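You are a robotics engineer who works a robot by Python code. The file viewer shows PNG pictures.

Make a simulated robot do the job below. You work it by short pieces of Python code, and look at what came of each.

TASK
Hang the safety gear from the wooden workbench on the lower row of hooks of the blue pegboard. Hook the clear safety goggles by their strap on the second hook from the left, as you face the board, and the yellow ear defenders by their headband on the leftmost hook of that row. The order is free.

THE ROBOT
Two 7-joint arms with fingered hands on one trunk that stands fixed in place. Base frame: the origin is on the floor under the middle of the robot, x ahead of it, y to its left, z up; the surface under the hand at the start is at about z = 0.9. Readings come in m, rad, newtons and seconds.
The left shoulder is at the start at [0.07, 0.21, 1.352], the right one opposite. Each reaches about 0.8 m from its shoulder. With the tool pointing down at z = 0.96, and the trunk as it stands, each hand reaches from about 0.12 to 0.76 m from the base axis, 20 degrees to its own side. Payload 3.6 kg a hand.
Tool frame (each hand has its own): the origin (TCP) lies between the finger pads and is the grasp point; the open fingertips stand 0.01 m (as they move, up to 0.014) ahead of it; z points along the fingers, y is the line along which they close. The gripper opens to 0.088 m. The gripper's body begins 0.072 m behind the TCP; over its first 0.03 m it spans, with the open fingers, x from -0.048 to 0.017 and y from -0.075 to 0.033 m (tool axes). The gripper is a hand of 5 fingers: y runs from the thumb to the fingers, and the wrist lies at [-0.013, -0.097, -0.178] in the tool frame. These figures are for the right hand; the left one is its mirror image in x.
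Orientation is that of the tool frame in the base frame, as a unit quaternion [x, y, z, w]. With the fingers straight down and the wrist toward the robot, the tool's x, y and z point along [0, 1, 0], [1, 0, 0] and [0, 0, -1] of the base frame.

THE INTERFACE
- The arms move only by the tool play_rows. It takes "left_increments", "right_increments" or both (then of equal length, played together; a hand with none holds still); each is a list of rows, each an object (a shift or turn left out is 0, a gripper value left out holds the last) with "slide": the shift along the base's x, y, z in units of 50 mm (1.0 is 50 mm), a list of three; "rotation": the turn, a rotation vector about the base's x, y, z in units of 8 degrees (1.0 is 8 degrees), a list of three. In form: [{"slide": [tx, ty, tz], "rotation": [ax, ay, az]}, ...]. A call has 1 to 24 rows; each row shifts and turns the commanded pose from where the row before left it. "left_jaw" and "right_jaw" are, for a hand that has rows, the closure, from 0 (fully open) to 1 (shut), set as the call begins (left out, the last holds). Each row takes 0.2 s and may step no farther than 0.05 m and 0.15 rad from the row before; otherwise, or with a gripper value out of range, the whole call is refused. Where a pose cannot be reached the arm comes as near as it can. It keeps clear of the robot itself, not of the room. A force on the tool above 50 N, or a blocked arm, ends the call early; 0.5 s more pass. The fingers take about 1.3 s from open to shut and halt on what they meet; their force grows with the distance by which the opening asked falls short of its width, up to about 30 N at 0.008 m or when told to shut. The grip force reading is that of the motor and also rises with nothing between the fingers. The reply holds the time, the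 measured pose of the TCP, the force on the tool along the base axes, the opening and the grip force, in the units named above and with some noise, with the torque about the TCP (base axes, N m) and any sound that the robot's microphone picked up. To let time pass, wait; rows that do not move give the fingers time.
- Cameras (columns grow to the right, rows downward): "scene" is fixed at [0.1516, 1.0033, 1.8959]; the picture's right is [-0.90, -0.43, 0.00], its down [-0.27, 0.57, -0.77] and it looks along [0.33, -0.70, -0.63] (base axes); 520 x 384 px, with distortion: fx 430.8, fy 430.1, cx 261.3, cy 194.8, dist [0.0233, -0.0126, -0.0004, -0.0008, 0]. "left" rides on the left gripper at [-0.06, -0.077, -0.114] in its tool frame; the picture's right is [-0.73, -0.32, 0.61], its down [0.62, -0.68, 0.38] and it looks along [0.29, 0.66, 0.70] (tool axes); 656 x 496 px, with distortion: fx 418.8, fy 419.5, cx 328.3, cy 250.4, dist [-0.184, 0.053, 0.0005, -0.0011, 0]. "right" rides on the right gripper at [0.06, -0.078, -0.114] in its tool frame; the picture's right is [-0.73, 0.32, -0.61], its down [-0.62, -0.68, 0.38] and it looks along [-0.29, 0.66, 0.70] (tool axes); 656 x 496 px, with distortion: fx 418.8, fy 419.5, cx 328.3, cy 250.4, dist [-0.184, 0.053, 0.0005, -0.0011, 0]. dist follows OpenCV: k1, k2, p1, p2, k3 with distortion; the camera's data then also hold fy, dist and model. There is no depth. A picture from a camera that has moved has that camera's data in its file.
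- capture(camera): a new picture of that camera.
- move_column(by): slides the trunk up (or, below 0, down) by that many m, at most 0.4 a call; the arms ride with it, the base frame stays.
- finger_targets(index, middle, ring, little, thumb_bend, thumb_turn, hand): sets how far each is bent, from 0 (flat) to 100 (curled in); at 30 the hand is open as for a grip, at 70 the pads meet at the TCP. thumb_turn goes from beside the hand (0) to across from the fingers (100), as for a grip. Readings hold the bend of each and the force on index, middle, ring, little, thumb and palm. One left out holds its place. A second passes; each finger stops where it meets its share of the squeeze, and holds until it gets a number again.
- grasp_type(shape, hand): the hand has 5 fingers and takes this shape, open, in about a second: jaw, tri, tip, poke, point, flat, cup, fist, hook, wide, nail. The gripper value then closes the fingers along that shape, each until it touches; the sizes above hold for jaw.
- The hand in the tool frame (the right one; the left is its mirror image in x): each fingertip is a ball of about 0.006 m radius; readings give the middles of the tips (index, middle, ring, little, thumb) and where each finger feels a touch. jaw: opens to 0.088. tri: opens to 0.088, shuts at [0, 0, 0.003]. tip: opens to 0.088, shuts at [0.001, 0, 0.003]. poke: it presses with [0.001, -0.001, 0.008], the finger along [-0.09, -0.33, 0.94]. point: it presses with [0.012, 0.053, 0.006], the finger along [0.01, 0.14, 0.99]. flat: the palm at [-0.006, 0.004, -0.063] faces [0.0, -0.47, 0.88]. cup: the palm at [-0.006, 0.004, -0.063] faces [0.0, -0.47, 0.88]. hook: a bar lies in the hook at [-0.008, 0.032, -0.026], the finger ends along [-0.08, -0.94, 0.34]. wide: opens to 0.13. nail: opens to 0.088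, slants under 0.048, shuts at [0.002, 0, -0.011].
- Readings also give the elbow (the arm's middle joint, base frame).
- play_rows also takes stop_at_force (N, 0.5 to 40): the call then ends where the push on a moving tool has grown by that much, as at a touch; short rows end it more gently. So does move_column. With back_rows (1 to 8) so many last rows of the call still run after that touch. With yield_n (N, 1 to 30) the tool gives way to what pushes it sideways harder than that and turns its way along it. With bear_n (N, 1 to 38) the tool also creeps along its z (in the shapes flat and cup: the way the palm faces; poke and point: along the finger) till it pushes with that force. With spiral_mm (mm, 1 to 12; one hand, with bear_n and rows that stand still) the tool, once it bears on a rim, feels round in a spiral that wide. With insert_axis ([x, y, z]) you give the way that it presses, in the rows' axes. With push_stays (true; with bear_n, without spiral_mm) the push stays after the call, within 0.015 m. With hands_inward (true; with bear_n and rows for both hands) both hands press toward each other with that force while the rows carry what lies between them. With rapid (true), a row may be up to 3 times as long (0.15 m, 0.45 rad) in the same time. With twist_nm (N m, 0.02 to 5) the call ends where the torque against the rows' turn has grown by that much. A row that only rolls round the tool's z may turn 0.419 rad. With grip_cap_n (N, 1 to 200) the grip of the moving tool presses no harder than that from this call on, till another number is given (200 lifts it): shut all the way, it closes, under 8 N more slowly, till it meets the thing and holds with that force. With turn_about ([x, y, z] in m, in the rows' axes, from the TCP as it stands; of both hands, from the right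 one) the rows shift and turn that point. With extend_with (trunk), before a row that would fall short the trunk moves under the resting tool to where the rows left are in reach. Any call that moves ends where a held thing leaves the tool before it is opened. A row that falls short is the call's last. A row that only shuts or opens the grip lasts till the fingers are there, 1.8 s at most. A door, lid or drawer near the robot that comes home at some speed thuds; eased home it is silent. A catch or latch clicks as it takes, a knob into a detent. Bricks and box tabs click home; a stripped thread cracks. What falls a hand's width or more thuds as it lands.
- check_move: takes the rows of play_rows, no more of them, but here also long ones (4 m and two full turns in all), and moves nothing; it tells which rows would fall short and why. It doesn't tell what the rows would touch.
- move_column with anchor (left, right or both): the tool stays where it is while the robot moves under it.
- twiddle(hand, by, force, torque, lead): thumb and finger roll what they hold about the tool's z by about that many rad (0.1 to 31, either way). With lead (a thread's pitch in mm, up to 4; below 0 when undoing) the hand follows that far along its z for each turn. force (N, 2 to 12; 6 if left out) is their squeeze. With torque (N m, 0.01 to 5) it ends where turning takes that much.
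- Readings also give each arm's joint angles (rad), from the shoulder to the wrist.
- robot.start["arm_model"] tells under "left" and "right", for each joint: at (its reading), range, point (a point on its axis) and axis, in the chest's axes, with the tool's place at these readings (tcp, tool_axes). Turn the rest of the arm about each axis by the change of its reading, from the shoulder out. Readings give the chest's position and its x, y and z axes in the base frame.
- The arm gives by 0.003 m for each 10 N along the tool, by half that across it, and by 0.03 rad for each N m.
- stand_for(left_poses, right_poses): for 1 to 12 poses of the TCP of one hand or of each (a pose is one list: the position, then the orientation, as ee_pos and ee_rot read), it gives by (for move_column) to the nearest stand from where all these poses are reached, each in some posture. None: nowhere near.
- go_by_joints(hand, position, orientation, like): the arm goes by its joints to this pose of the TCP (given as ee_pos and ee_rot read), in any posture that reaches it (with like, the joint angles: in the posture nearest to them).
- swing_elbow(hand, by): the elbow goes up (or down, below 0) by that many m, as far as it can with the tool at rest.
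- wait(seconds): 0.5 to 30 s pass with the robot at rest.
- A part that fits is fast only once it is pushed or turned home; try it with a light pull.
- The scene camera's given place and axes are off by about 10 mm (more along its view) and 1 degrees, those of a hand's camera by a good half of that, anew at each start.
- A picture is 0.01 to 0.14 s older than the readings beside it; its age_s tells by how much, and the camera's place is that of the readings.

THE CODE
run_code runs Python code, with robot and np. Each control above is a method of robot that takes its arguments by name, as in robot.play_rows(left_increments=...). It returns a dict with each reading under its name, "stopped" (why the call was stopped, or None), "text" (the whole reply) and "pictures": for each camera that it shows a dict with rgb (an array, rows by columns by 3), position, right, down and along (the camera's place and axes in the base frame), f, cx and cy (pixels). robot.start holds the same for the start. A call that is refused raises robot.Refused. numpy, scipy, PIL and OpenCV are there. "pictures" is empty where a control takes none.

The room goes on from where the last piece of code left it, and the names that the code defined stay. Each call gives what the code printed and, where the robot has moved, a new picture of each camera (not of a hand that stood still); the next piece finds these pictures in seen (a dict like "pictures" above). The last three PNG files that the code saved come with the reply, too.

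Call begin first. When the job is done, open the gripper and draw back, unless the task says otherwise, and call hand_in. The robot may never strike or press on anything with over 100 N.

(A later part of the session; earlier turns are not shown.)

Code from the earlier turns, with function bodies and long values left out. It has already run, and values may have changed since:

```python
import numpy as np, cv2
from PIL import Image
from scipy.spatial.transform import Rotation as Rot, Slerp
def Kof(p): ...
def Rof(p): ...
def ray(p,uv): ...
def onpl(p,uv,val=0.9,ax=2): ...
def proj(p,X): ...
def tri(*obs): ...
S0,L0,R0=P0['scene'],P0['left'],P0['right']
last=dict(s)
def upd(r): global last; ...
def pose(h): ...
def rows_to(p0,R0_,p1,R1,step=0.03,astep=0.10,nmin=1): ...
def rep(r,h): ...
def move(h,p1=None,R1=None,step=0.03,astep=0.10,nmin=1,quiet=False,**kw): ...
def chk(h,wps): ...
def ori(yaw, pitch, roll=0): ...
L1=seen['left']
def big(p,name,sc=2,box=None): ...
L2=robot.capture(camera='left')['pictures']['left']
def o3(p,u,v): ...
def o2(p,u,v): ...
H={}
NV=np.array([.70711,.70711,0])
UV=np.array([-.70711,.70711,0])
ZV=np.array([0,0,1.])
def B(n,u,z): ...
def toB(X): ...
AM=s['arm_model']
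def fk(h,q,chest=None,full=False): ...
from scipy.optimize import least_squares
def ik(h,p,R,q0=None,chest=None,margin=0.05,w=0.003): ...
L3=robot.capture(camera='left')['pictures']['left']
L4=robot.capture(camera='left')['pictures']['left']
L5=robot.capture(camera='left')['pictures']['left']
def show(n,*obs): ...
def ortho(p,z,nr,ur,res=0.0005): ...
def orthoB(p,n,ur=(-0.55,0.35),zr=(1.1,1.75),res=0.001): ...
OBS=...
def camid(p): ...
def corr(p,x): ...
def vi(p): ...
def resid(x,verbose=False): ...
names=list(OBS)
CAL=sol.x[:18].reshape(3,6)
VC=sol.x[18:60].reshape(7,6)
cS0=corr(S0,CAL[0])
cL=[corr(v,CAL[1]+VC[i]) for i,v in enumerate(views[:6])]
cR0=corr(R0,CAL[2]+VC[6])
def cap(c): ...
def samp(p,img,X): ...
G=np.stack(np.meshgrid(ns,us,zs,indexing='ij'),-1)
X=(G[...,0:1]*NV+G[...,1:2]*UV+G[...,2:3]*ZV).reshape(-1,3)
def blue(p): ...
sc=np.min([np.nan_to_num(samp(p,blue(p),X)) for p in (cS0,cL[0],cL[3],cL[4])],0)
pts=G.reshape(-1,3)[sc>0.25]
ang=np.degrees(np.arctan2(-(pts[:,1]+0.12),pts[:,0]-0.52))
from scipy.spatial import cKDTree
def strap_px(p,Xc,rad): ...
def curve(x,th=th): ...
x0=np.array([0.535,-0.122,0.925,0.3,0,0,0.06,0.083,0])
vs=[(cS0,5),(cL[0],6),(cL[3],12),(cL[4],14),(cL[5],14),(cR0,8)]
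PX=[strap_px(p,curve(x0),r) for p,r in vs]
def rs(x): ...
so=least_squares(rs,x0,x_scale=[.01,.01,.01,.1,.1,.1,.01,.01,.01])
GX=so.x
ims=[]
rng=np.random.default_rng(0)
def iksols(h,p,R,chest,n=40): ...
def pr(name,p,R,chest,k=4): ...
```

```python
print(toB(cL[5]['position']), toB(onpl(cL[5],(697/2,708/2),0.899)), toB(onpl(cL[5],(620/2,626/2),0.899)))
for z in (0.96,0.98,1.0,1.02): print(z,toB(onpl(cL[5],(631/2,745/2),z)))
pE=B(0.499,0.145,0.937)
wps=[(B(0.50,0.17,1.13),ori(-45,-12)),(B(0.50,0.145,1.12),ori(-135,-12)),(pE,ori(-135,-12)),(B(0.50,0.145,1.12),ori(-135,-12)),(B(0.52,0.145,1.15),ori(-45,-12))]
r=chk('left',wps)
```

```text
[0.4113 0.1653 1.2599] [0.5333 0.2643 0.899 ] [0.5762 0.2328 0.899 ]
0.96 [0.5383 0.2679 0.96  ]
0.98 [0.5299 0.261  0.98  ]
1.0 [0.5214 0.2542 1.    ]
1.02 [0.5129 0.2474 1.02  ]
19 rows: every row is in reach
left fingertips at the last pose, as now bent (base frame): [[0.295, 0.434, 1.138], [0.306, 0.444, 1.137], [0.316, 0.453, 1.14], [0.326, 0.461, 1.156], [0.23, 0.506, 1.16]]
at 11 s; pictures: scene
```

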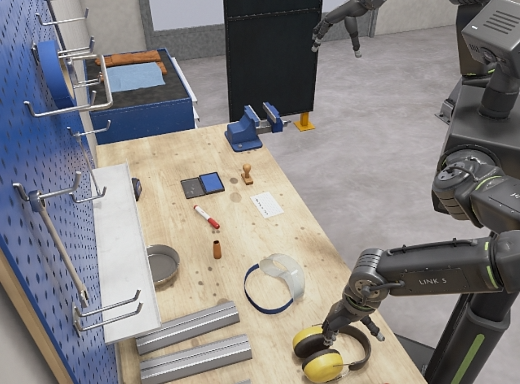

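```python
r=move('left',B(0.50,0.17,1.13),ori(-45,-12))
r=move('left',B(0.51,0.145,1.08),ori(-135,-12))
r=upd(robot.grasp_type(shape='wide',hand='left')); rep(r,'left'); print(r['left_fingertips'],r['left_bend'])
E1=cap('left'); big(E1,'E1.png')
```

```text
left pos [0.2328 0.4749 1.1307] rot [ 0.918  0.381 -0.041 -0.099] F [0.8, -0.2, 0.0] T [0.0, -0.03, 0.02] gap 0.0879 grip 0.1 stopped None t 13.7
   q [1.105, 2.208, -1.45, 2.142, 2.063, -0.948, -1.042] elbow [-0.0715, 0.4746, 1.4271] ff [0.0, 0.0, 0.0, 0.0, 0.1, 0.1] chest [0.0012, 0.0023, 1.3534]
   err [-0.0005  0.0011  0.0007] 0.3166657232648
left pos [0.2589 0.4638 1.0801] rot [ 0.919 -0.38   0.04  -0.095] F [0.0, -0.1, 0.0] T [-0.01, 0.01, 0.0] gap 0.0879 grip 0.1 stopped None t 17.4
   q [0.504, 1.866, -0.984, 1.981, 2.011, -1.325, -2.311] elbow [0.0528, 0.5084, 1.4181] ff [0.0, 0.0, 0.0, 0.0, 0.0, 0.1] chest [0.0035, 0.002, 1.3512]
   err [0.0008 0.0006 0.0001] 0.19193970534616941
left pos [0.2586 0.4635 1.0801] rot [ 0.919 -0.379  0.04  -0.096] F [-0.8, 0.0, -0.4] T [0.04, 0.04, 0.02] gap 0.1262 grip 0.0 stopped None t 18.3
   q [0.506, 1.868, -0.986, 1.983, 2.011, -1.325, -2.309] elbow [0.0528, 0.5084, 1.4181] ff [0.0, 0.0, 0.0, 0.0, 0.0, 0.1] chest [0.0035, 0.0022, 1.3512]
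[[-0.0049, 0.0697, -0.011], [0.0094, 0.0691, -0.0078], [0.0226, 0.0681, -0.0114], [0.0379, 0.063, -0.0287], [0.0015, -0.0703, -0.0123]] [14.0, 17.0, 15.0, 4.0, 0.0, 100.0]
at 18 s; pictures: scene, left, E1.png
```

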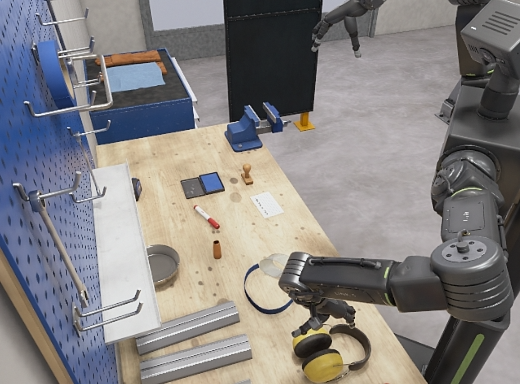

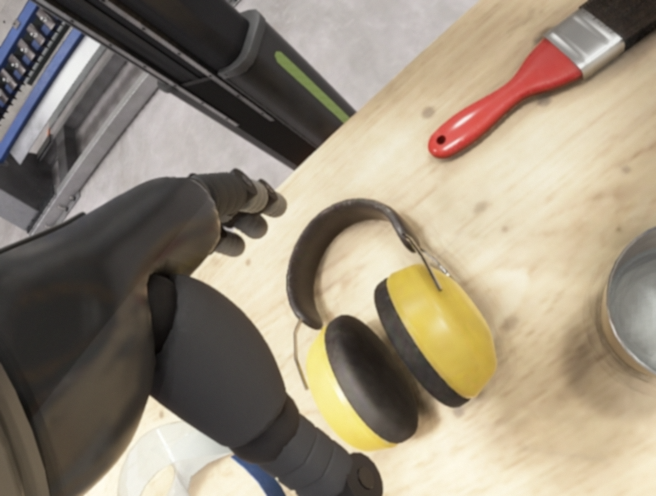

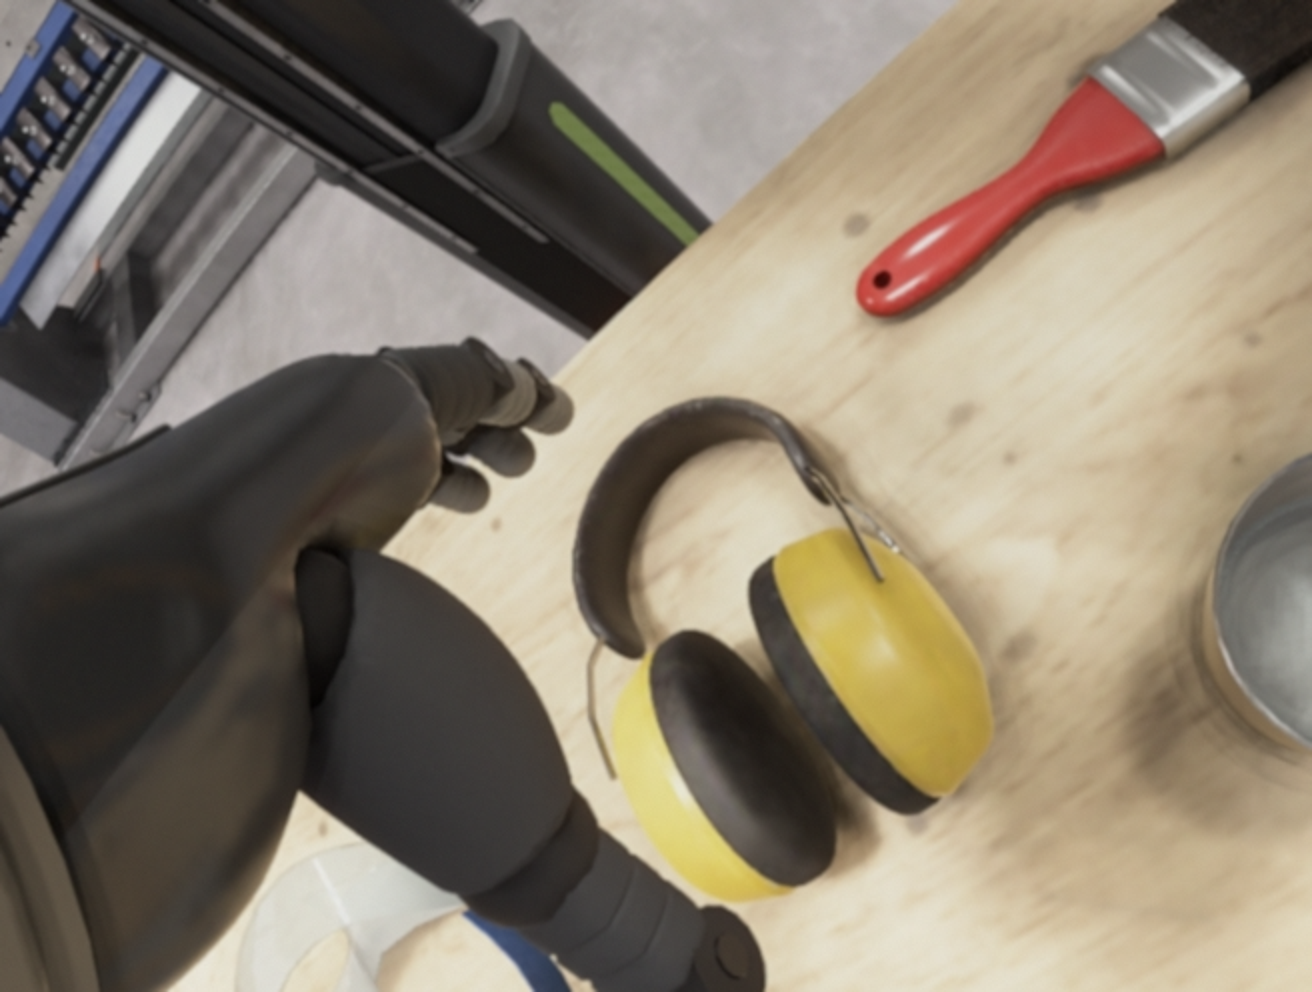

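```python
show('wireL',o2(cL[3],1047,890),o2(cL[5],775,522),o2(E1,881,579))
show('wireR',o2(cL[3],1093,592),o2(cL[4],788,793),o2(cL[5],803,214),o2(E1,612,777))
show('brushhole',o2(cL[5],1076,711),o2(E1,882,278))
show('k1',o2(cL[5],1172,747),o2(E1,856,224))
show('k2',o2(cL[5],930,657),o2(E1,961,412))
show('k3',o2(cL[5],867,657),o2(E1,1009,457))
show('k7',o2(cL[5],1257,175),o2(E1,497,525))
def fitcurve(fun,x0,obs,prior=None):
    def rs(x):
        C=fun(x); out=[]
        for p,P in obs:
            P=(np.array(P,float)+.5)/2-.5
            uv=proj(p,C); d,i=cKDTree(uv).query(P); i=np.clip(i,1,len(uv)-2); t=uv[i+1]-uv[i-1]; t/=np.linalg.norm(t,axis=1)[:,None]
            e=(P-uv[i]); out.append(e[:,0]*t[:,1]-e[:,1]*t[:,0])
        if prior: out.append(prior(x))
        return np.concatenate(out)
    so=least_squares(rs,x0,x_scale=0.01); print(so.x,'rms',np.sqrt(np.mean(so.fun**2))); return so.x
tt=np.radians(np.linspace(-30,210,600))
def rim(x):
    n0,u0,z0,a,b,tilt,yaw=x
    f=np.cos(yaw)*NV+np.sin(yaw)*UV; e1=np.cos(tilt)*f+np.sin(tilt)*ZV; e2=-np.sin(tilt)*f+np.cos(tilt)*ZV
    return B(n0,u0,z0)+a*np.cos(tt)[:,None]*e1+b*np.sin(tt)[:,None]*e2
xr=fitcurve(rim,[0.499,0.146,0.937,0.049,0.038,0.15,0],[(E1,[(776,556),(775,580),(790,618),(815,665),(850,718),(890,768),(920,791),(942,797)]),(cL[5],[(656,434),(700,436),(770,440),(840,448),(900,458)]),(cL[3],[(917,779),(950,797),(1000,813),(1070,824),(1130,827),(1160,822)])],lambda x:[(x[2]-0.899-x[4])*1000,(x[5]-0.15)*10])
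tb=np.radians(np.linspace(-110,110,600))
def band(x):
    n0,u0,z0,a,b,tilt=x
    return B(n0,u0,z0)-a*np.cos(tb)[:,None]*(NV*np.cos(tilt)+ZV*np.sin(tilt))+b*np.sin(tb)[:,None]*UV
xb=fitcurve(band,[0.415,0.12,0.94,0.055,0.052,0.15],[(E1,[(583,610),(577,560),(588,505),(617,455),(660,417),(705,400),(750,405),(782,425)]),(cL[5],[(1000,247),(1050,254),(1100,285),(1140,335),(1153,390),(1143,450),(1105,505),(1050,535),(1000,541)]),(cL[4],[(1030,793),(1090,808),(1150,855),(1190,915),(1200,970)])])
print(toB(band(xb)[300]))
```

```text
wireL [0.2242 0.465  0.9777] B [0.4873 0.1702 0.9777] res [1.5897 3.0258 2.4078]
wireR [0.3018 0.3873 0.9756] B [0.4873 0.0604 0.9756] res [1.5507 1.3345 2.5355 2.3133]
brushhole [0.1019 0.4282 0.9241] B [0.3748 0.2307 0.9241] res [1.3129 1.3129]
k1 [0.0668 0.4076 0.9095] B [0.3355 0.241  0.9095] res [2.383 2.383]
k2 [0.1504 0.4619 0.9092] B [0.4329 0.2203 0.9092] res [1.913 1.913]
k3 [0.1663 0.4822 0.9103] B [0.4586 0.2234 0.9103] res [2.6263 2.6263]
k7 [0.2157 0.2389 0.905 ] B [0.3214 0.0164 0.905 ] res [1.7601 1.7601]
[ 0.4992  0.143   0.9461  0.0485  0.0472  0.1987 -0.0121] rms 2.235815757688419
[0.4173 0.1162 0.9456 0.0565 0.0539 0.1553] rms 2.260821103075646
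[0.3615 0.1164 0.9368]
at 18 s; pictures: none, as the robot has not moved
```

```python
def uncorr(q,x):
    p=dict(q); R=Rof(q)@Rot.from_rotvec(x[3:6]).as_matrix().T; p['position']=q['position']-R@x[:3]; p['right'],p['down'],p['along']=R.T; return p
rE1=uncorr(E1,CAL[1])
OBS['wireL'].append(o2(rE1,881,579)); OBS['wireR'].append(o2(rE1,612,777)); OBS['knot7'].append(o2(rE1,497,525))
OBS['brushhole']=[o2(L5,1076,711),o2(rE1,882,278)]
OBS['k1']=[o2(L5,1172,747),o2(rE1,856,224)]; OBS['k2']=[o2(L5,930,657),o2(rE1,961,412)]; OBS['k3']=[o2(L5,867,657),o2(rE1,1009,457)]
views=[L0,L1,L2,L3,L4,L5,R0,rE1]
TABLE=['knot','knot2','knot3','knot4','knot6','knot7','k1','k2','k3','stain','stain2']
RIGHTV=[R0]
def camid(p): return 0 if p['rgb'].shape[0]==384 else (2 if any(p is v for v in RIGHTV) else 1)
def BA():
    global CAL,VC,names
    names=list(OBS); X0=np.array([tri(*OBS[n])[0] for n in names]); nv=len(views); k=18+6*nv
    def resid(x,verbose=False):
        C=x[:18].reshape(3,6); V=x[18:k].reshape(nv,6); X=x[k+1:].reshape(-1,3); out=[]; cache={}
        for i,n in enumerate(names):
            for p,uv in OBS[n]:
                if id(p) not in cache: cache[id(p)]=corr(p,C[camid(p)]+(V[vi(p)] if vi(p)>=0 else 0))
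                e=proj(cache[id(p)],X[i])[0]-uv; out.append(e/0.7)
                if verbose and np.linalg.norm(e)>1.5: print(n,vi(p),e)
            if n in TABLE: out.append([(X[i,2]-x[k])/0.0005])
        out.append((C/np.array([[.007,.007,.012,.012,.012,.012],[.004,.004,.006,.007,.007,.007],[.004,.004,.006,.007,.007,.007]])).ravel())
        out.append((V/np.array([.0007]*3+[.002]*3)).ravel())
        return np.concatenate(out)
    sol=least_squares(resid,np.r_[np.zeros(k),0.9,X0.ravel()],loss='soft_l1',x_scale=0.01,max_nfev=30)
    resid(sol.x,True); CAL=sol.x[:18].reshape(3,6); VC=sol.x[18:k].reshape(nv,6); print(CAL,'table',sol.x[k]); print(VC*1000)
    for n,X in zip(names,sol.x[k+1:].reshape(-1,3)): H[n]=X; print(n,toB(X))
BA()
cS0=corr(S0,CAL[0]); cL=[corr(v,CAL[1]+VC[i]) for i,v in enumerate(views[:6])]; E1=corr(rE1,CAL[1]+VC[7])
xr=fitcurve(rim,[0.499,0.146,0.937,0.049,0.038,0.15,0],[(E1,[(776,556),(775,580),(790,618),(815,665),(850,718),(890,768),(920,791),(942,797)]),(cL[5],[(656,434),(700,436),(770,440),(840,448),(900,458)]),(cL[3],[(917,779),(950,797),(1000,813),(1070,824),(1130,827),(1160,822)])],lambda x:[(x[2]-0.9-x[4])*1000,(x[5]-0.15)*10])
xb=fitcurve(band,[0.415,0.12,0.94,0.055,0.052,0.15],[(E1,[(583,610),(577,560),(588,505),(617,455),(660,417),(705,400),(750,405),(782,425)]),(cL[5],[(1000,247),(1050,254),(1100,285),(1140,335),(1153,390),(1143,450),(1105,505),(1050,535),(1000,541)]),(cL[4],[(1030,793),(1090,808),(1150,855),(1190,915),(1200,970)])])
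print(toB(band(xb)[300]))
```

```text
shelfR -1 [-0.3179 -1.4994]
brushhole 5 [0.0406 1.5635]
[[-0.0045  0.0041  0.0034  0.0054  0.0087  0.0006]
 [ 0.0012 -0.0046 -0.0059  0.0014 -0.0026  0.006 ]
 [ 0.0002  0.0001  0.0007  0.0009  0.0094 -0.0018]] table 0.9002127652785548
[[ 0.114  -0.0709  0.064   0.3258  1.1452 -0.1696]
 [ 0.2475 -0.2591  0.0366  2.1893  0.7377  0.5112]
 [-0.4558  0.2954 -0.0594 -0.9823 -1.4445  0.1348]
 [ 0.0875  0.197   0.0329 -1.2268  0.0523 -0.3208]
 [-0.0817  0.0214 -0.0849  0.094  -0.1504 -0.0098]
 [-0.1629 -0.3168 -0.103   0.3763 -0.3747  0.039 ]
 [ 0.0061  0.0023  0.01    0.0697  0.4699 -0.1412]
 [ 0.238   0.0265  0.0552 -0.2227 -0.2473  0.198 ]]
dR_tip [0.8455 0.208  1.4377]
dR_bend [0.8525 0.2074 1.4202]
dR_root [0.9215 0.2071 1.4202]
dL_tip [0.8458 0.23   1.4378]
dL_bend [0.8523 0.2291 1.4209]
dL_root [0.9216 0.2292 1.4203]
s_tip [ 0.8699 -0.0371  1.4376]
s_bend [ 0.8796 -0.0368  1.4179]
s_root [ 0.9226 -0.0362  1.4181]
s_top [ 0.9249 -0.0372  1.4362]
w_tip [ 0.8432 -0.2658  1.4379]
shelfLB [0.926  0.1195 1.2257]
up_tip [0.8702 0.2175 1.6402]
up2_tip [0.8448 0.0386 1.6411]
tapeR [ 0.834  -0.1753  1.6411]
shelfR [ 0.8282 -0.42    1.2375]
nozzle [ 0.6281 -0.3108  0.9587]
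wireR [0.4853 0.0587 0.9723]
wireL [0.4854 0.1705 0.9711]
knot [ 0.6758 -0.1706  0.9002]
knot2 [ 0.7032 -0.2247  0.9002]
knot3 [ 0.6582 -0.2034  0.9002]
knot4 [ 0.6637 -0.2683  0.9002]
knot6 [ 0.3296 -0.1852  0.9002]
knot7 [0.3165 0.0135 0.9001]
stain [ 0.4666 -0.6662  0.9002]
stain2 [ 0.49   -0.568   0.9002]
padc2 [ 0.6591 -0.6204  0.8992]
brushhole [0.3704 0.2332 0.9155]
k1 [0.3296 0.2437 0.9002]
k2 [0.4303 0.2223 0.9002]
k3 [0.4566 0.2254 0.9003]
[ 0.4959  0.1425  0.9414  0.0492  0.0412  0.255  -0.0006] rms 0.4682626661423793
[0.4152 0.1155 0.943  0.0582 0.0547 0.1752] rms 0.9115528600574141
[0.3579 0.1157 0.9329]
at 18 s; pictures: none, as the robot has not moved
```

```python
RE=ori(-135,-12); pE=B(0.496,0.144,0.941); zt=RE.apply([0,0,1])
r=move('left',pE-0.06*zt,RE,step=0.015)
E2=cap('left'); big(E2,'E2.png')
def tips(h='left'):
    p,R=pose(h); return p+R.apply(np.array(last[h+'_fingertips']))
print(toB(tips()))
r=move('left',pE,RE,step=0.006,stop_at_force=4)
print(toB(tips()))
E3=cap('left'); big(E3,'E3.png'); big(cap('scene'),'S.png',6,(250,230,420,384))
```

```text
left pos [0.2406 0.442  0.9986] rot [ 0.919 -0.379  0.04  -0.096] F [-0.5, 0.6, 0.5] T [-0.01, 0.02, 0.01] gap 0.1296 grip 0.0 stopped None t 20.0
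   q [0.321, 1.752, -1.035, 1.979, 1.883, -1.094, -2.271] elbow [0.0756, 0.5134, 1.3908] ff [0.1, 0.1, 0.1, 0.1, 0.1, 0.0] chest [0.0018, 0.0035, 1.3549]
   err [ 0.0005 -0.0017 -0.0011] 0.18614177665908868
[[0.4119 0.1474 0.996 ]
 [0.4107 0.133  0.9946]
 [0.4101 0.119  0.9979]
 [0.4113 0.1028 1.0166]
 [0.5491 0.1428 1.0257]]
left pos [0.2476 0.4534 0.9415] rot [ 0.918 -0.384  0.041 -0.093] F [0.0, 0.5, 0.0] T [0.0, -0.02, -0.01] gap 0.1296 grip 0.0 stopped None t 23.5
   q [0.283, 1.592, -1.058, 1.801, 1.815, -1.077, -2.328] elbow [0.0891, 0.5168, 1.3386] ff [0.0, 0.0, 0.1, 0.0, 0.0, 0.0] chest [0.0018, 0.0034, 1.3549]
   err [-0.0013  0.0008  0.0005] 0.5843149637595911
[[0.4249 0.1512 0.9392]
 [0.4236 0.1368 0.9379]
 [0.4229 0.1229 0.9412]
 [0.424  0.1067 0.96  ]
 [0.5622 0.1453 0.9683]]
at 23 s; pictures: scene, left, E2.png, E3.png, S.png
```

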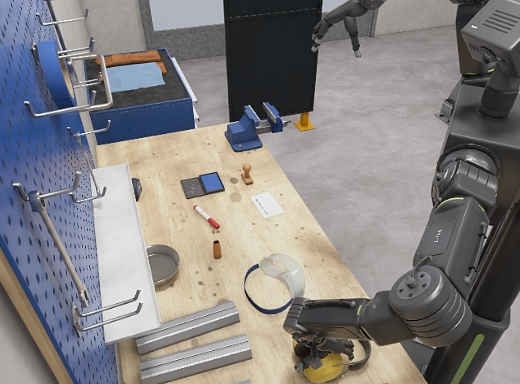

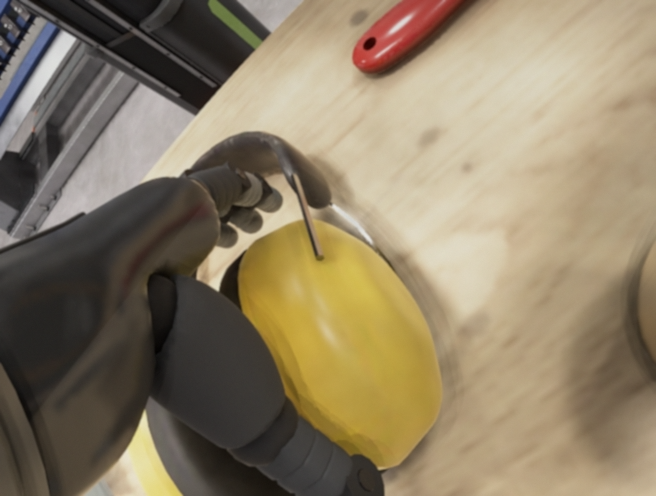

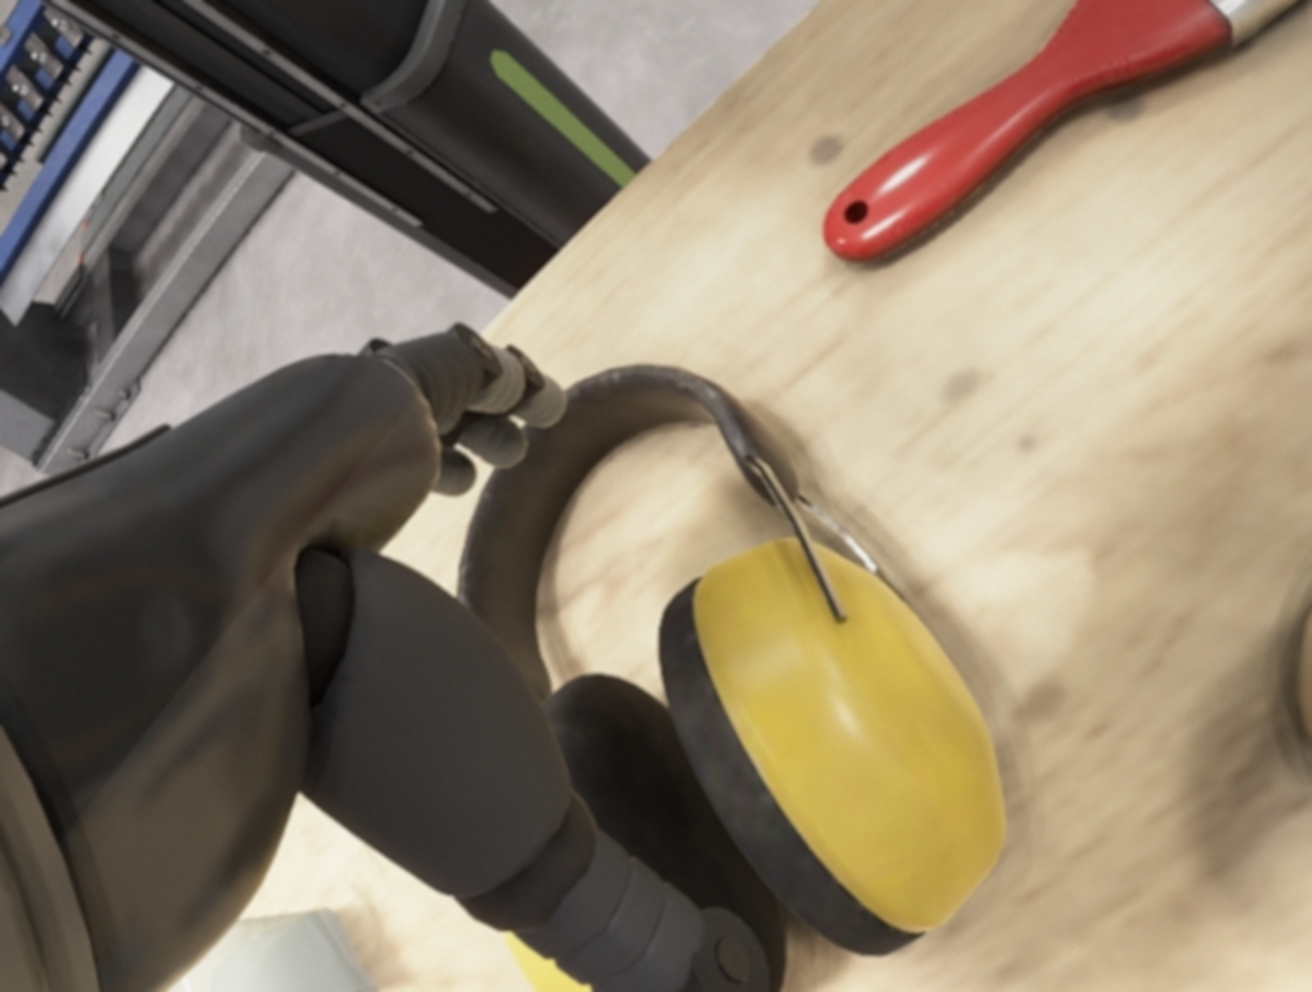

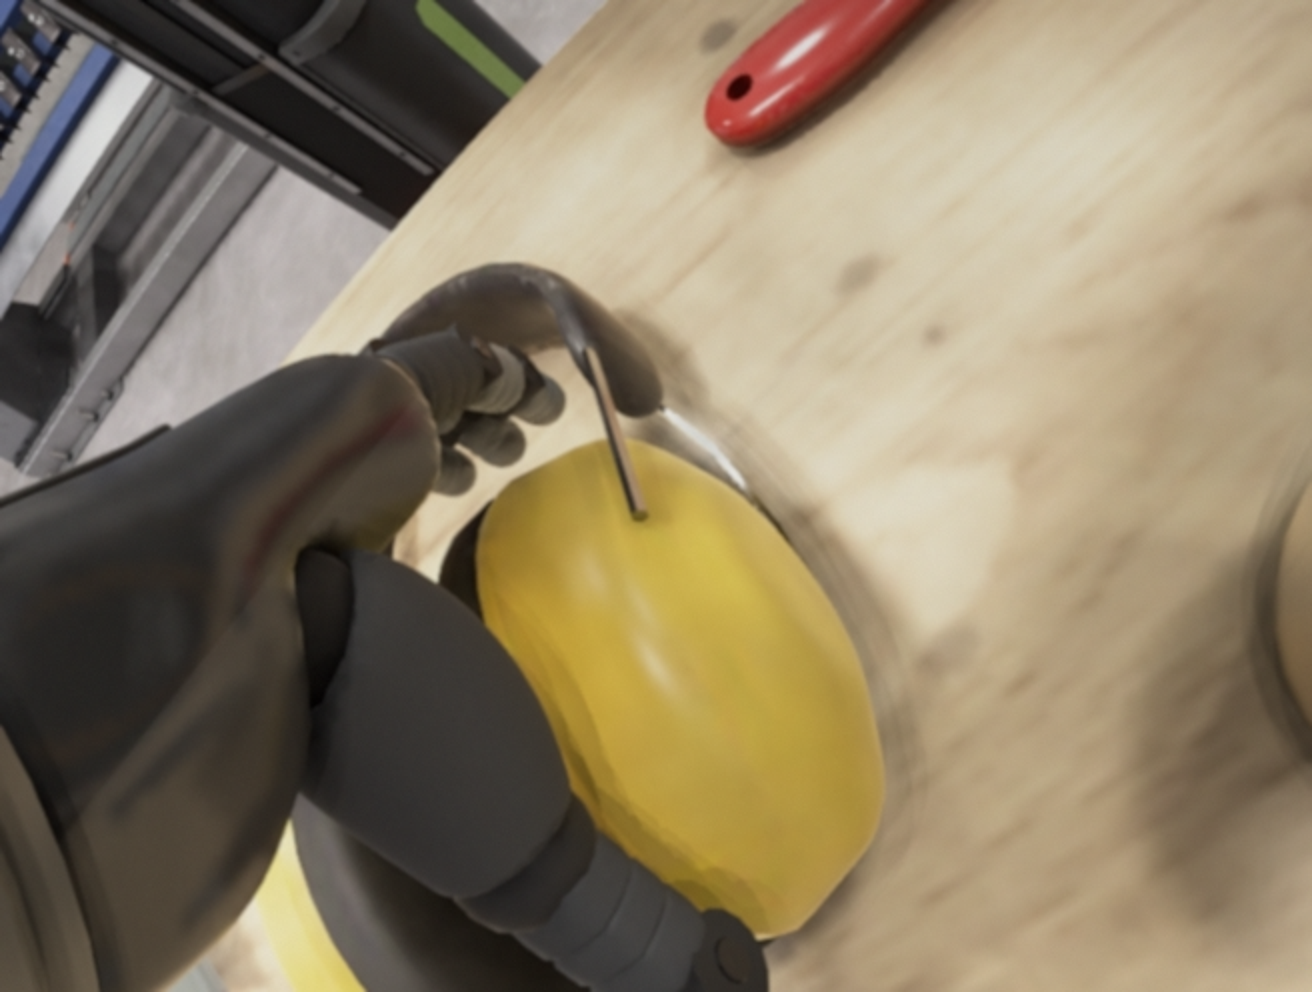

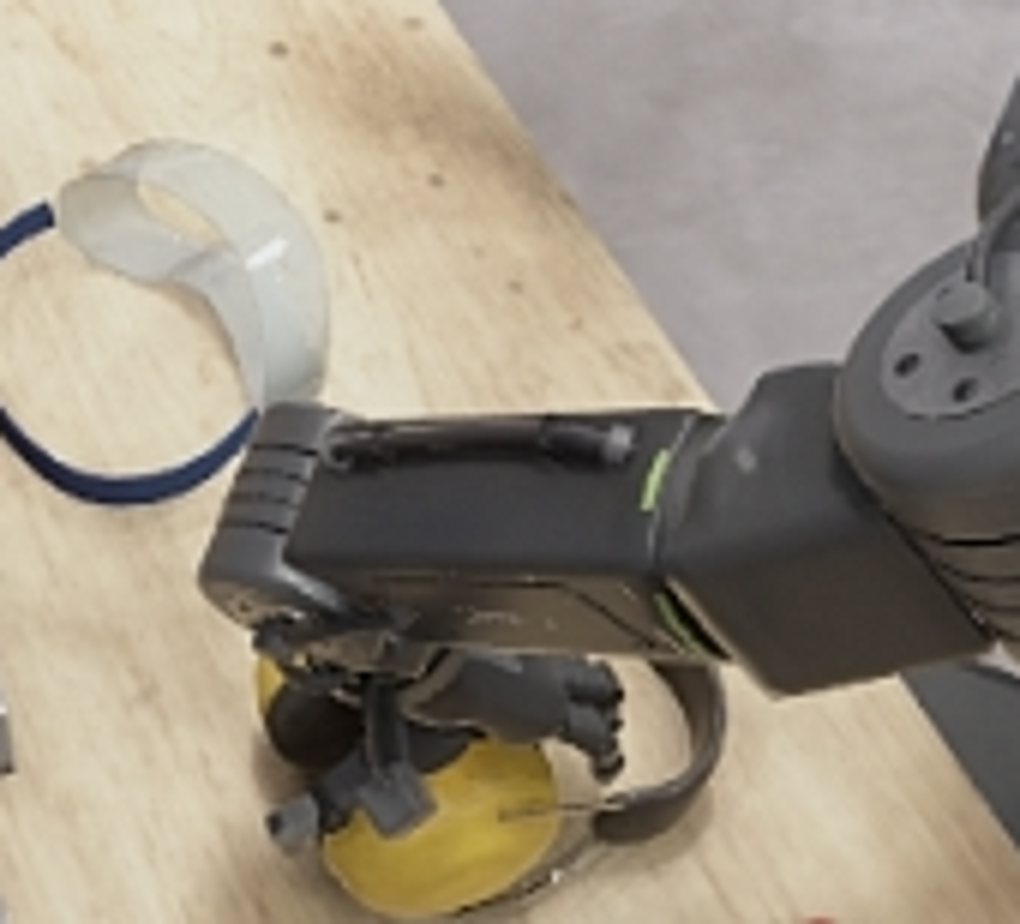

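```python
r=move('left',pE+0.004*zt-0.001*UV,RE,step=0.003,stop_at_force=3)
Z=[{'slide':[0,0,0],'rotation':[0,0,0]}]
r=upd(robot.play_rows(left_increments=Z*8,left_jaw=1.0,grip_cap_n=22)); print(r['text'])
print(toB(tips()))
E4=cap('left'); big(E4,'E4.png'); big(cap('scene'),'S.png',6,(250,230,420,384))
```

```text
left pos [0.251  0.453  0.9368] rot [ 0.919 -0.379  0.038 -0.098] F [0.4, -0.1, 0.8] T [-0.02, 0.02, 0.02] gap 0.1296 grip 0.0 stopped None t 24.3
   q [0.284, 1.576, -1.054, 1.794, 1.796, -1.077, -2.307] elbow [0.0921, 0.5162, 1.3344] ff [0.0, 0.0, 0.0, 0.0, 0.0, 0.1] chest [0.0019, 0.0035, 1.3549]
   err [ 0.0008  0.0006 -0.0003] 0.33329150284263276
clock: 27.2
left_ee_pos: [0.2519, 0.4536, 0.9386]
left_ee_rot: [0.919, -0.379, 0.04, -0.101]
left_contact_force: [1.3, 1.3, 6.7]
left_mean force: [0.4, 0.2, 2.22]
left_torque: [0.08, -0.04, 0.05]
left_finger_gap: 0.0899
left_grasp_force: 21.6
left_shape: wide
left_bend: [31.0, 32.0, 41.0, 42.0, 26.0, 96.0]
left_finger forces: [20.6, 13.7, 0.0, 0.1, 38.3, 0.1]
left_fingertips: [[-0.0059, 0.0502, 0.0019], [0.0106, 0.0475, 0.0032], [0.0232, 0.0371, -0.0002], [0.0349, 0.039, -0.0119], [-0.0021, -0.0575, -0.0005]]
left_touch: [[-0.0054, 0.0431, -0.0154], [0.0087, 0.0448, 0.003], -, -, [-0.0019, -0.05, -0.0092]]
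left_joint angles: [0.284, 1.578, -1.054, 1.796, 1.798, -1.075, -2.307]
left_elbow: [0.0891, 0.5169, 1.3387]
right_ee_pos: [0.4061, 0.0661, 1.5341]
right_ee_rot: [0.707, 0.707, -0.001, 0.0]
right_contact_force: [0.7, -0.8, 0.0]
right_mean force: [0.0, -0.07, 0.12]
right_torque: [0.04, 0.01, 0.0]
right_finger_gap: 0.0877
right_grasp_force: 0.2
right_shape: jaw
right_bend: [30.0, 30.0, 30.0, 30.0, 30.0, 97.0]
right_finger forces: [0.1, 0.1, 0.0, 0.0, 0.0, 0.0]
right_fingertips: [[0.0054, 0.0494, 0.0015], [-0.0087, 0.0506, 0.0034], [-0.0232, 0.0492, -0.0006], [-0.0358, 0.0481, -0.0153], [0.0001, -0.0505, 0.0008]]
right_joint angles: [2.852, 0.047, -1.988, 1.353, -0.86, 1.405, -2.037]
right_elbow: [0.1678, -0.1977, 1.6466]
left joints allow a turn about the tool's z of: [0.698, -1.222]
trunk travel left (down, up): [-0.888, 0.052]
chest position: [0.0029, 0.0022, 1.3547]
chest axes: [[1.0, 0.0, -0.0014], [0.0, 1.0, -0.0014], [0.0014, 0.0014, 1.0]]
[[0.4502 0.1484 0.9259]
 [0.4532 0.1319 0.9252]
 [0.4627 0.1193 0.9307]
 [0.4583 0.1076 0.9417]
 [0.5549 0.1449 0.9515]]
at 27 s; pictures: scene, left, E4.png, S.png
```

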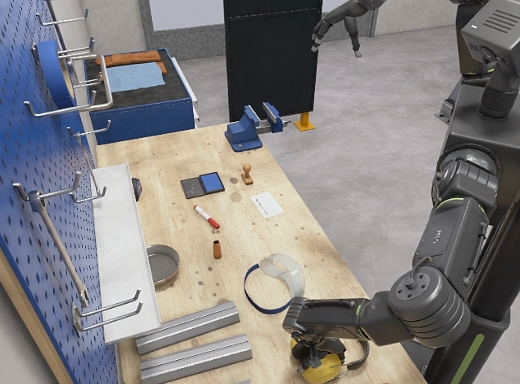

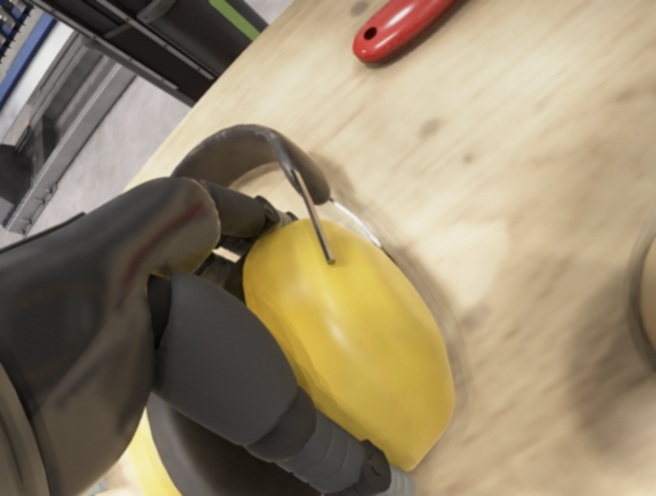

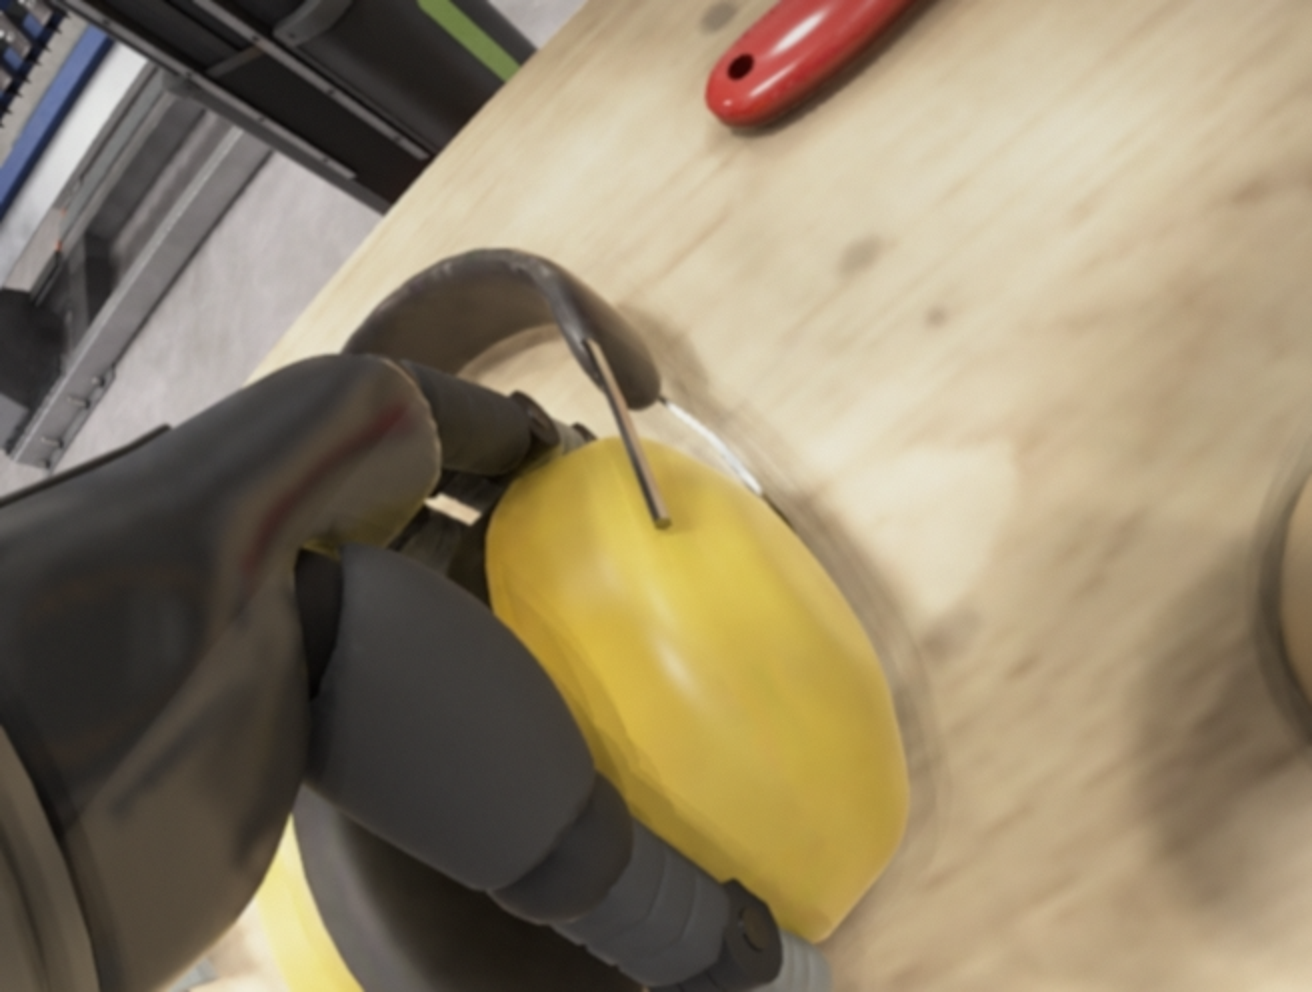

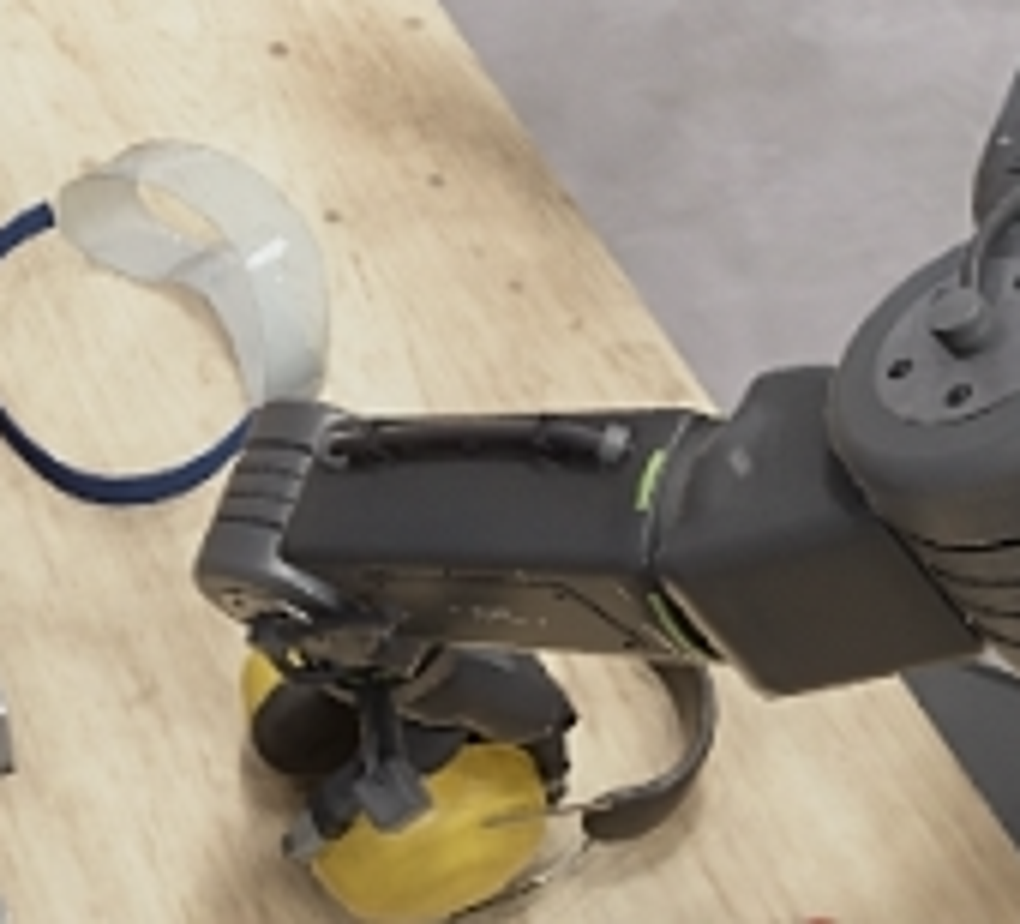

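```python
p,R=pose('left')
r=move('left',p+[0,0,0.035],R,step=0.005)
r=upd(robot.wait(seconds=1.0)); 
def rd(r,h='left'):
    print('\n'.join(l for l in r['text'].split('\n') if l.startswith(h) or not (l.startswith('left') or l.startswith('right') or l.startswith('chest') or l.startswith('trunk'))))
rd(r)
E5=cap('left'); big(E5,'E5.png'); big(cap('scene'),'S.png',6,(250,230,420,384))
```

```text
left pos [0.2511 0.4534 0.9722] rot [ 0.92  -0.379  0.038 -0.098] F [-0.7, -0.2, -1.5] T [0.06, 0.01, 0.0] gap 0.0901 grip 21.8 stopped None t 29.4
   q [0.304, 1.662, -1.03, 1.874, 1.843, -1.107, -2.292] elbow [0.0836, 0.5186, 1.3646] ff [24.0, 14.8, 0.0, 0.1, 37.4, 0.0] chest [0.0017, 0.0039, 1.3535]
   err [-0.0008 -0.0002 -0.0014] 0.42411031890345846
clock: 30.4
left_ee_pos: [0.2508, 0.4533, 0.9721]
left_ee_rot: [0.919, -0.379, 0.038, -0.098]
left_contact_force: [-0.3, -0.8, -1.7]
left_mean force: [-0.06, 0.27, -2.33]
left_torque: [0.09, 0.08, 0.0]
left_finger_gap: 0.09
left_grasp_force: 22.6
left_shape: wide
left_bend: [30.0, 32.0, 41.0, 42.0, 34.0, 96.0]
left_finger forces: [24.0, 14.3, 0.0, 0.0, 37.7, 0.0]
left_fingertips: [[-0.0059, 0.05, 0.002], [0.0104, 0.0477, 0.0036], [0.0232, 0.0371, -0.0002], [0.0349, 0.039, -0.0119], [-0.0021, -0.0575, -0.0005]]
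left_touch: [[-0.0052, 0.0425, -0.0154], [0.0078, 0.0464, 0.0038], -, -, [-0.0028, -0.0462, -0.018]]
left_joint angles: [0.304, 1.663, -1.031, 1.874, 1.843, -1.107, -2.292]
left_elbow: [0.0836, 0.5186, 1.3646]
at 30 s; pictures: scene, left, E5.png, S.png
```

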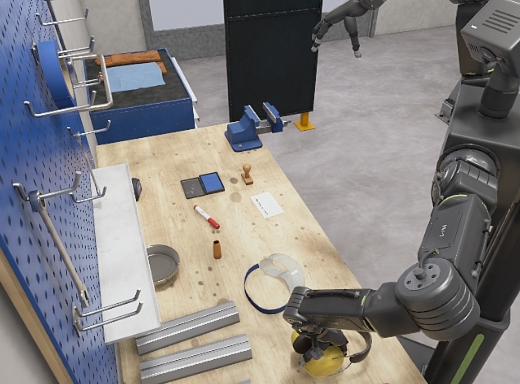

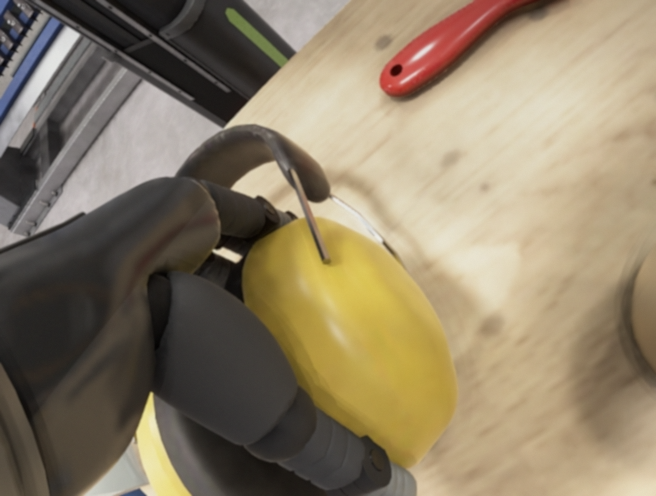

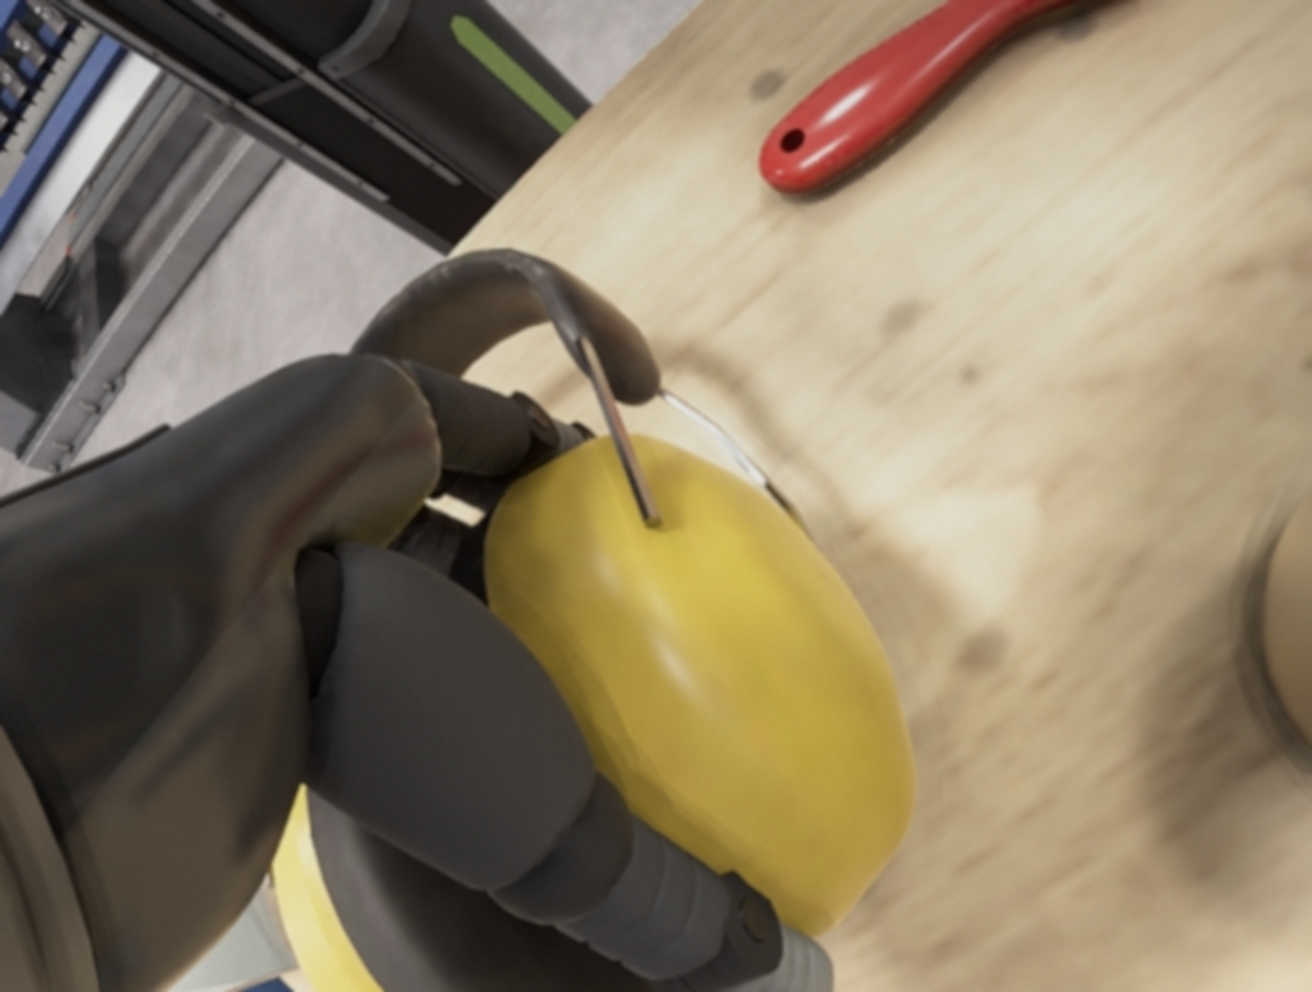

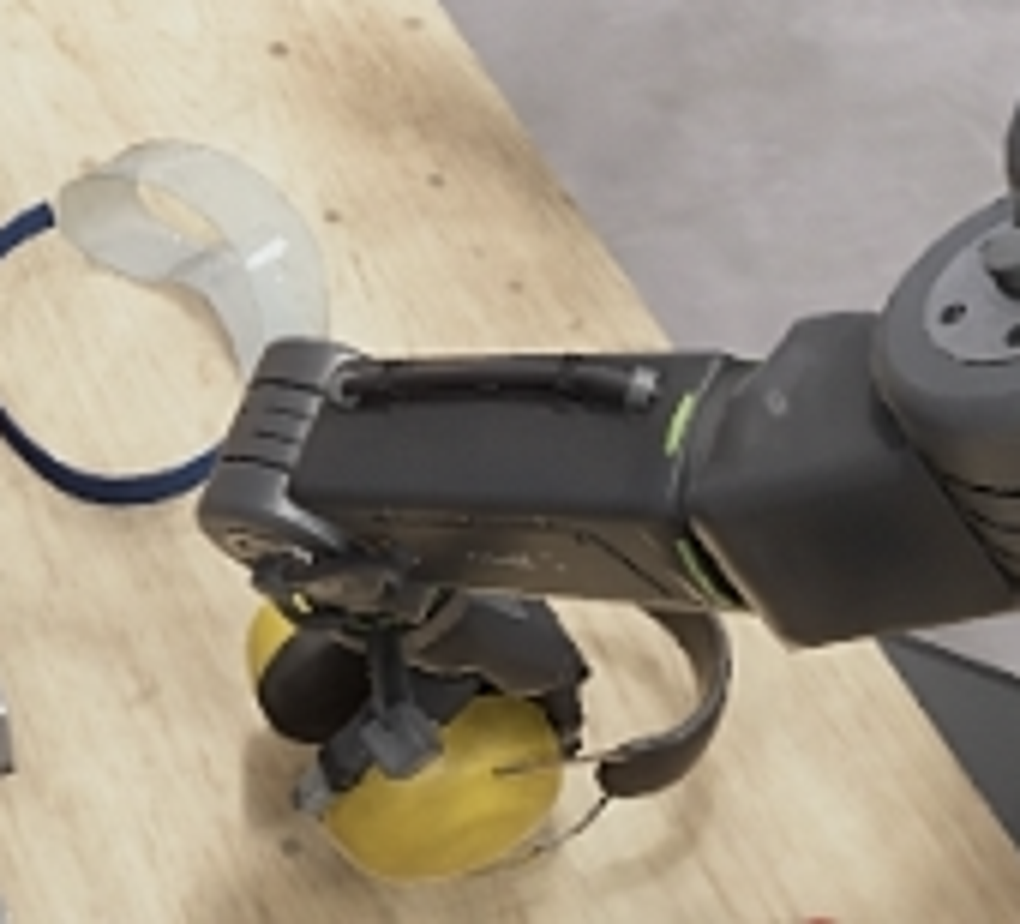

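```python
r=move('left',B(0.51,0.145,1.09),RE,step=0.015)
W=[(B(0.56,0.15,1.14),ori(-45,0)),(B(0.64,0.18,1.22),ori(20,40)),(B(0.72,0.195,1.30),ori(45,87)),(B(0.87,0.195,1.32),ori(45,87)),(B(0.87,0.195,1.28),ori(45,87))]
r=chk('left',W)
E6=cap('left'); big(E6,'E6.png')
```

```text
left pos [0.2578 0.4639 1.0903] rot [ 0.919 -0.379  0.038 -0.098] F [1.1, 0.0, -2.4] T [0.05, 0.02, 0.04] gap 0.09 grip 21.7 stopped None t 32.5
   q [0.305, 1.951, -0.834, 1.997, 2.096, -1.262, -2.349] elbow [0.0594, 0.503, 1.4453] ff [23.9, 14.5, 0.1, 0.1, 37.6, 0.0] chest [0.0023, 0.001, 1.3508]
   err [-0.0003  0.0007  0.0003] 0.33329150284263276
18 rows: every row is in reach
left fingertips at the last pose, as now bent (base frame): [[0.486, 0.752, 1.329], [0.476, 0.764, 1.327], [0.463, 0.77, 1.317], [0.446, 0.77, 1.319], [0.476, 0.748, 1.222]]
at 32 s; pictures: scene, left, E6.png
```

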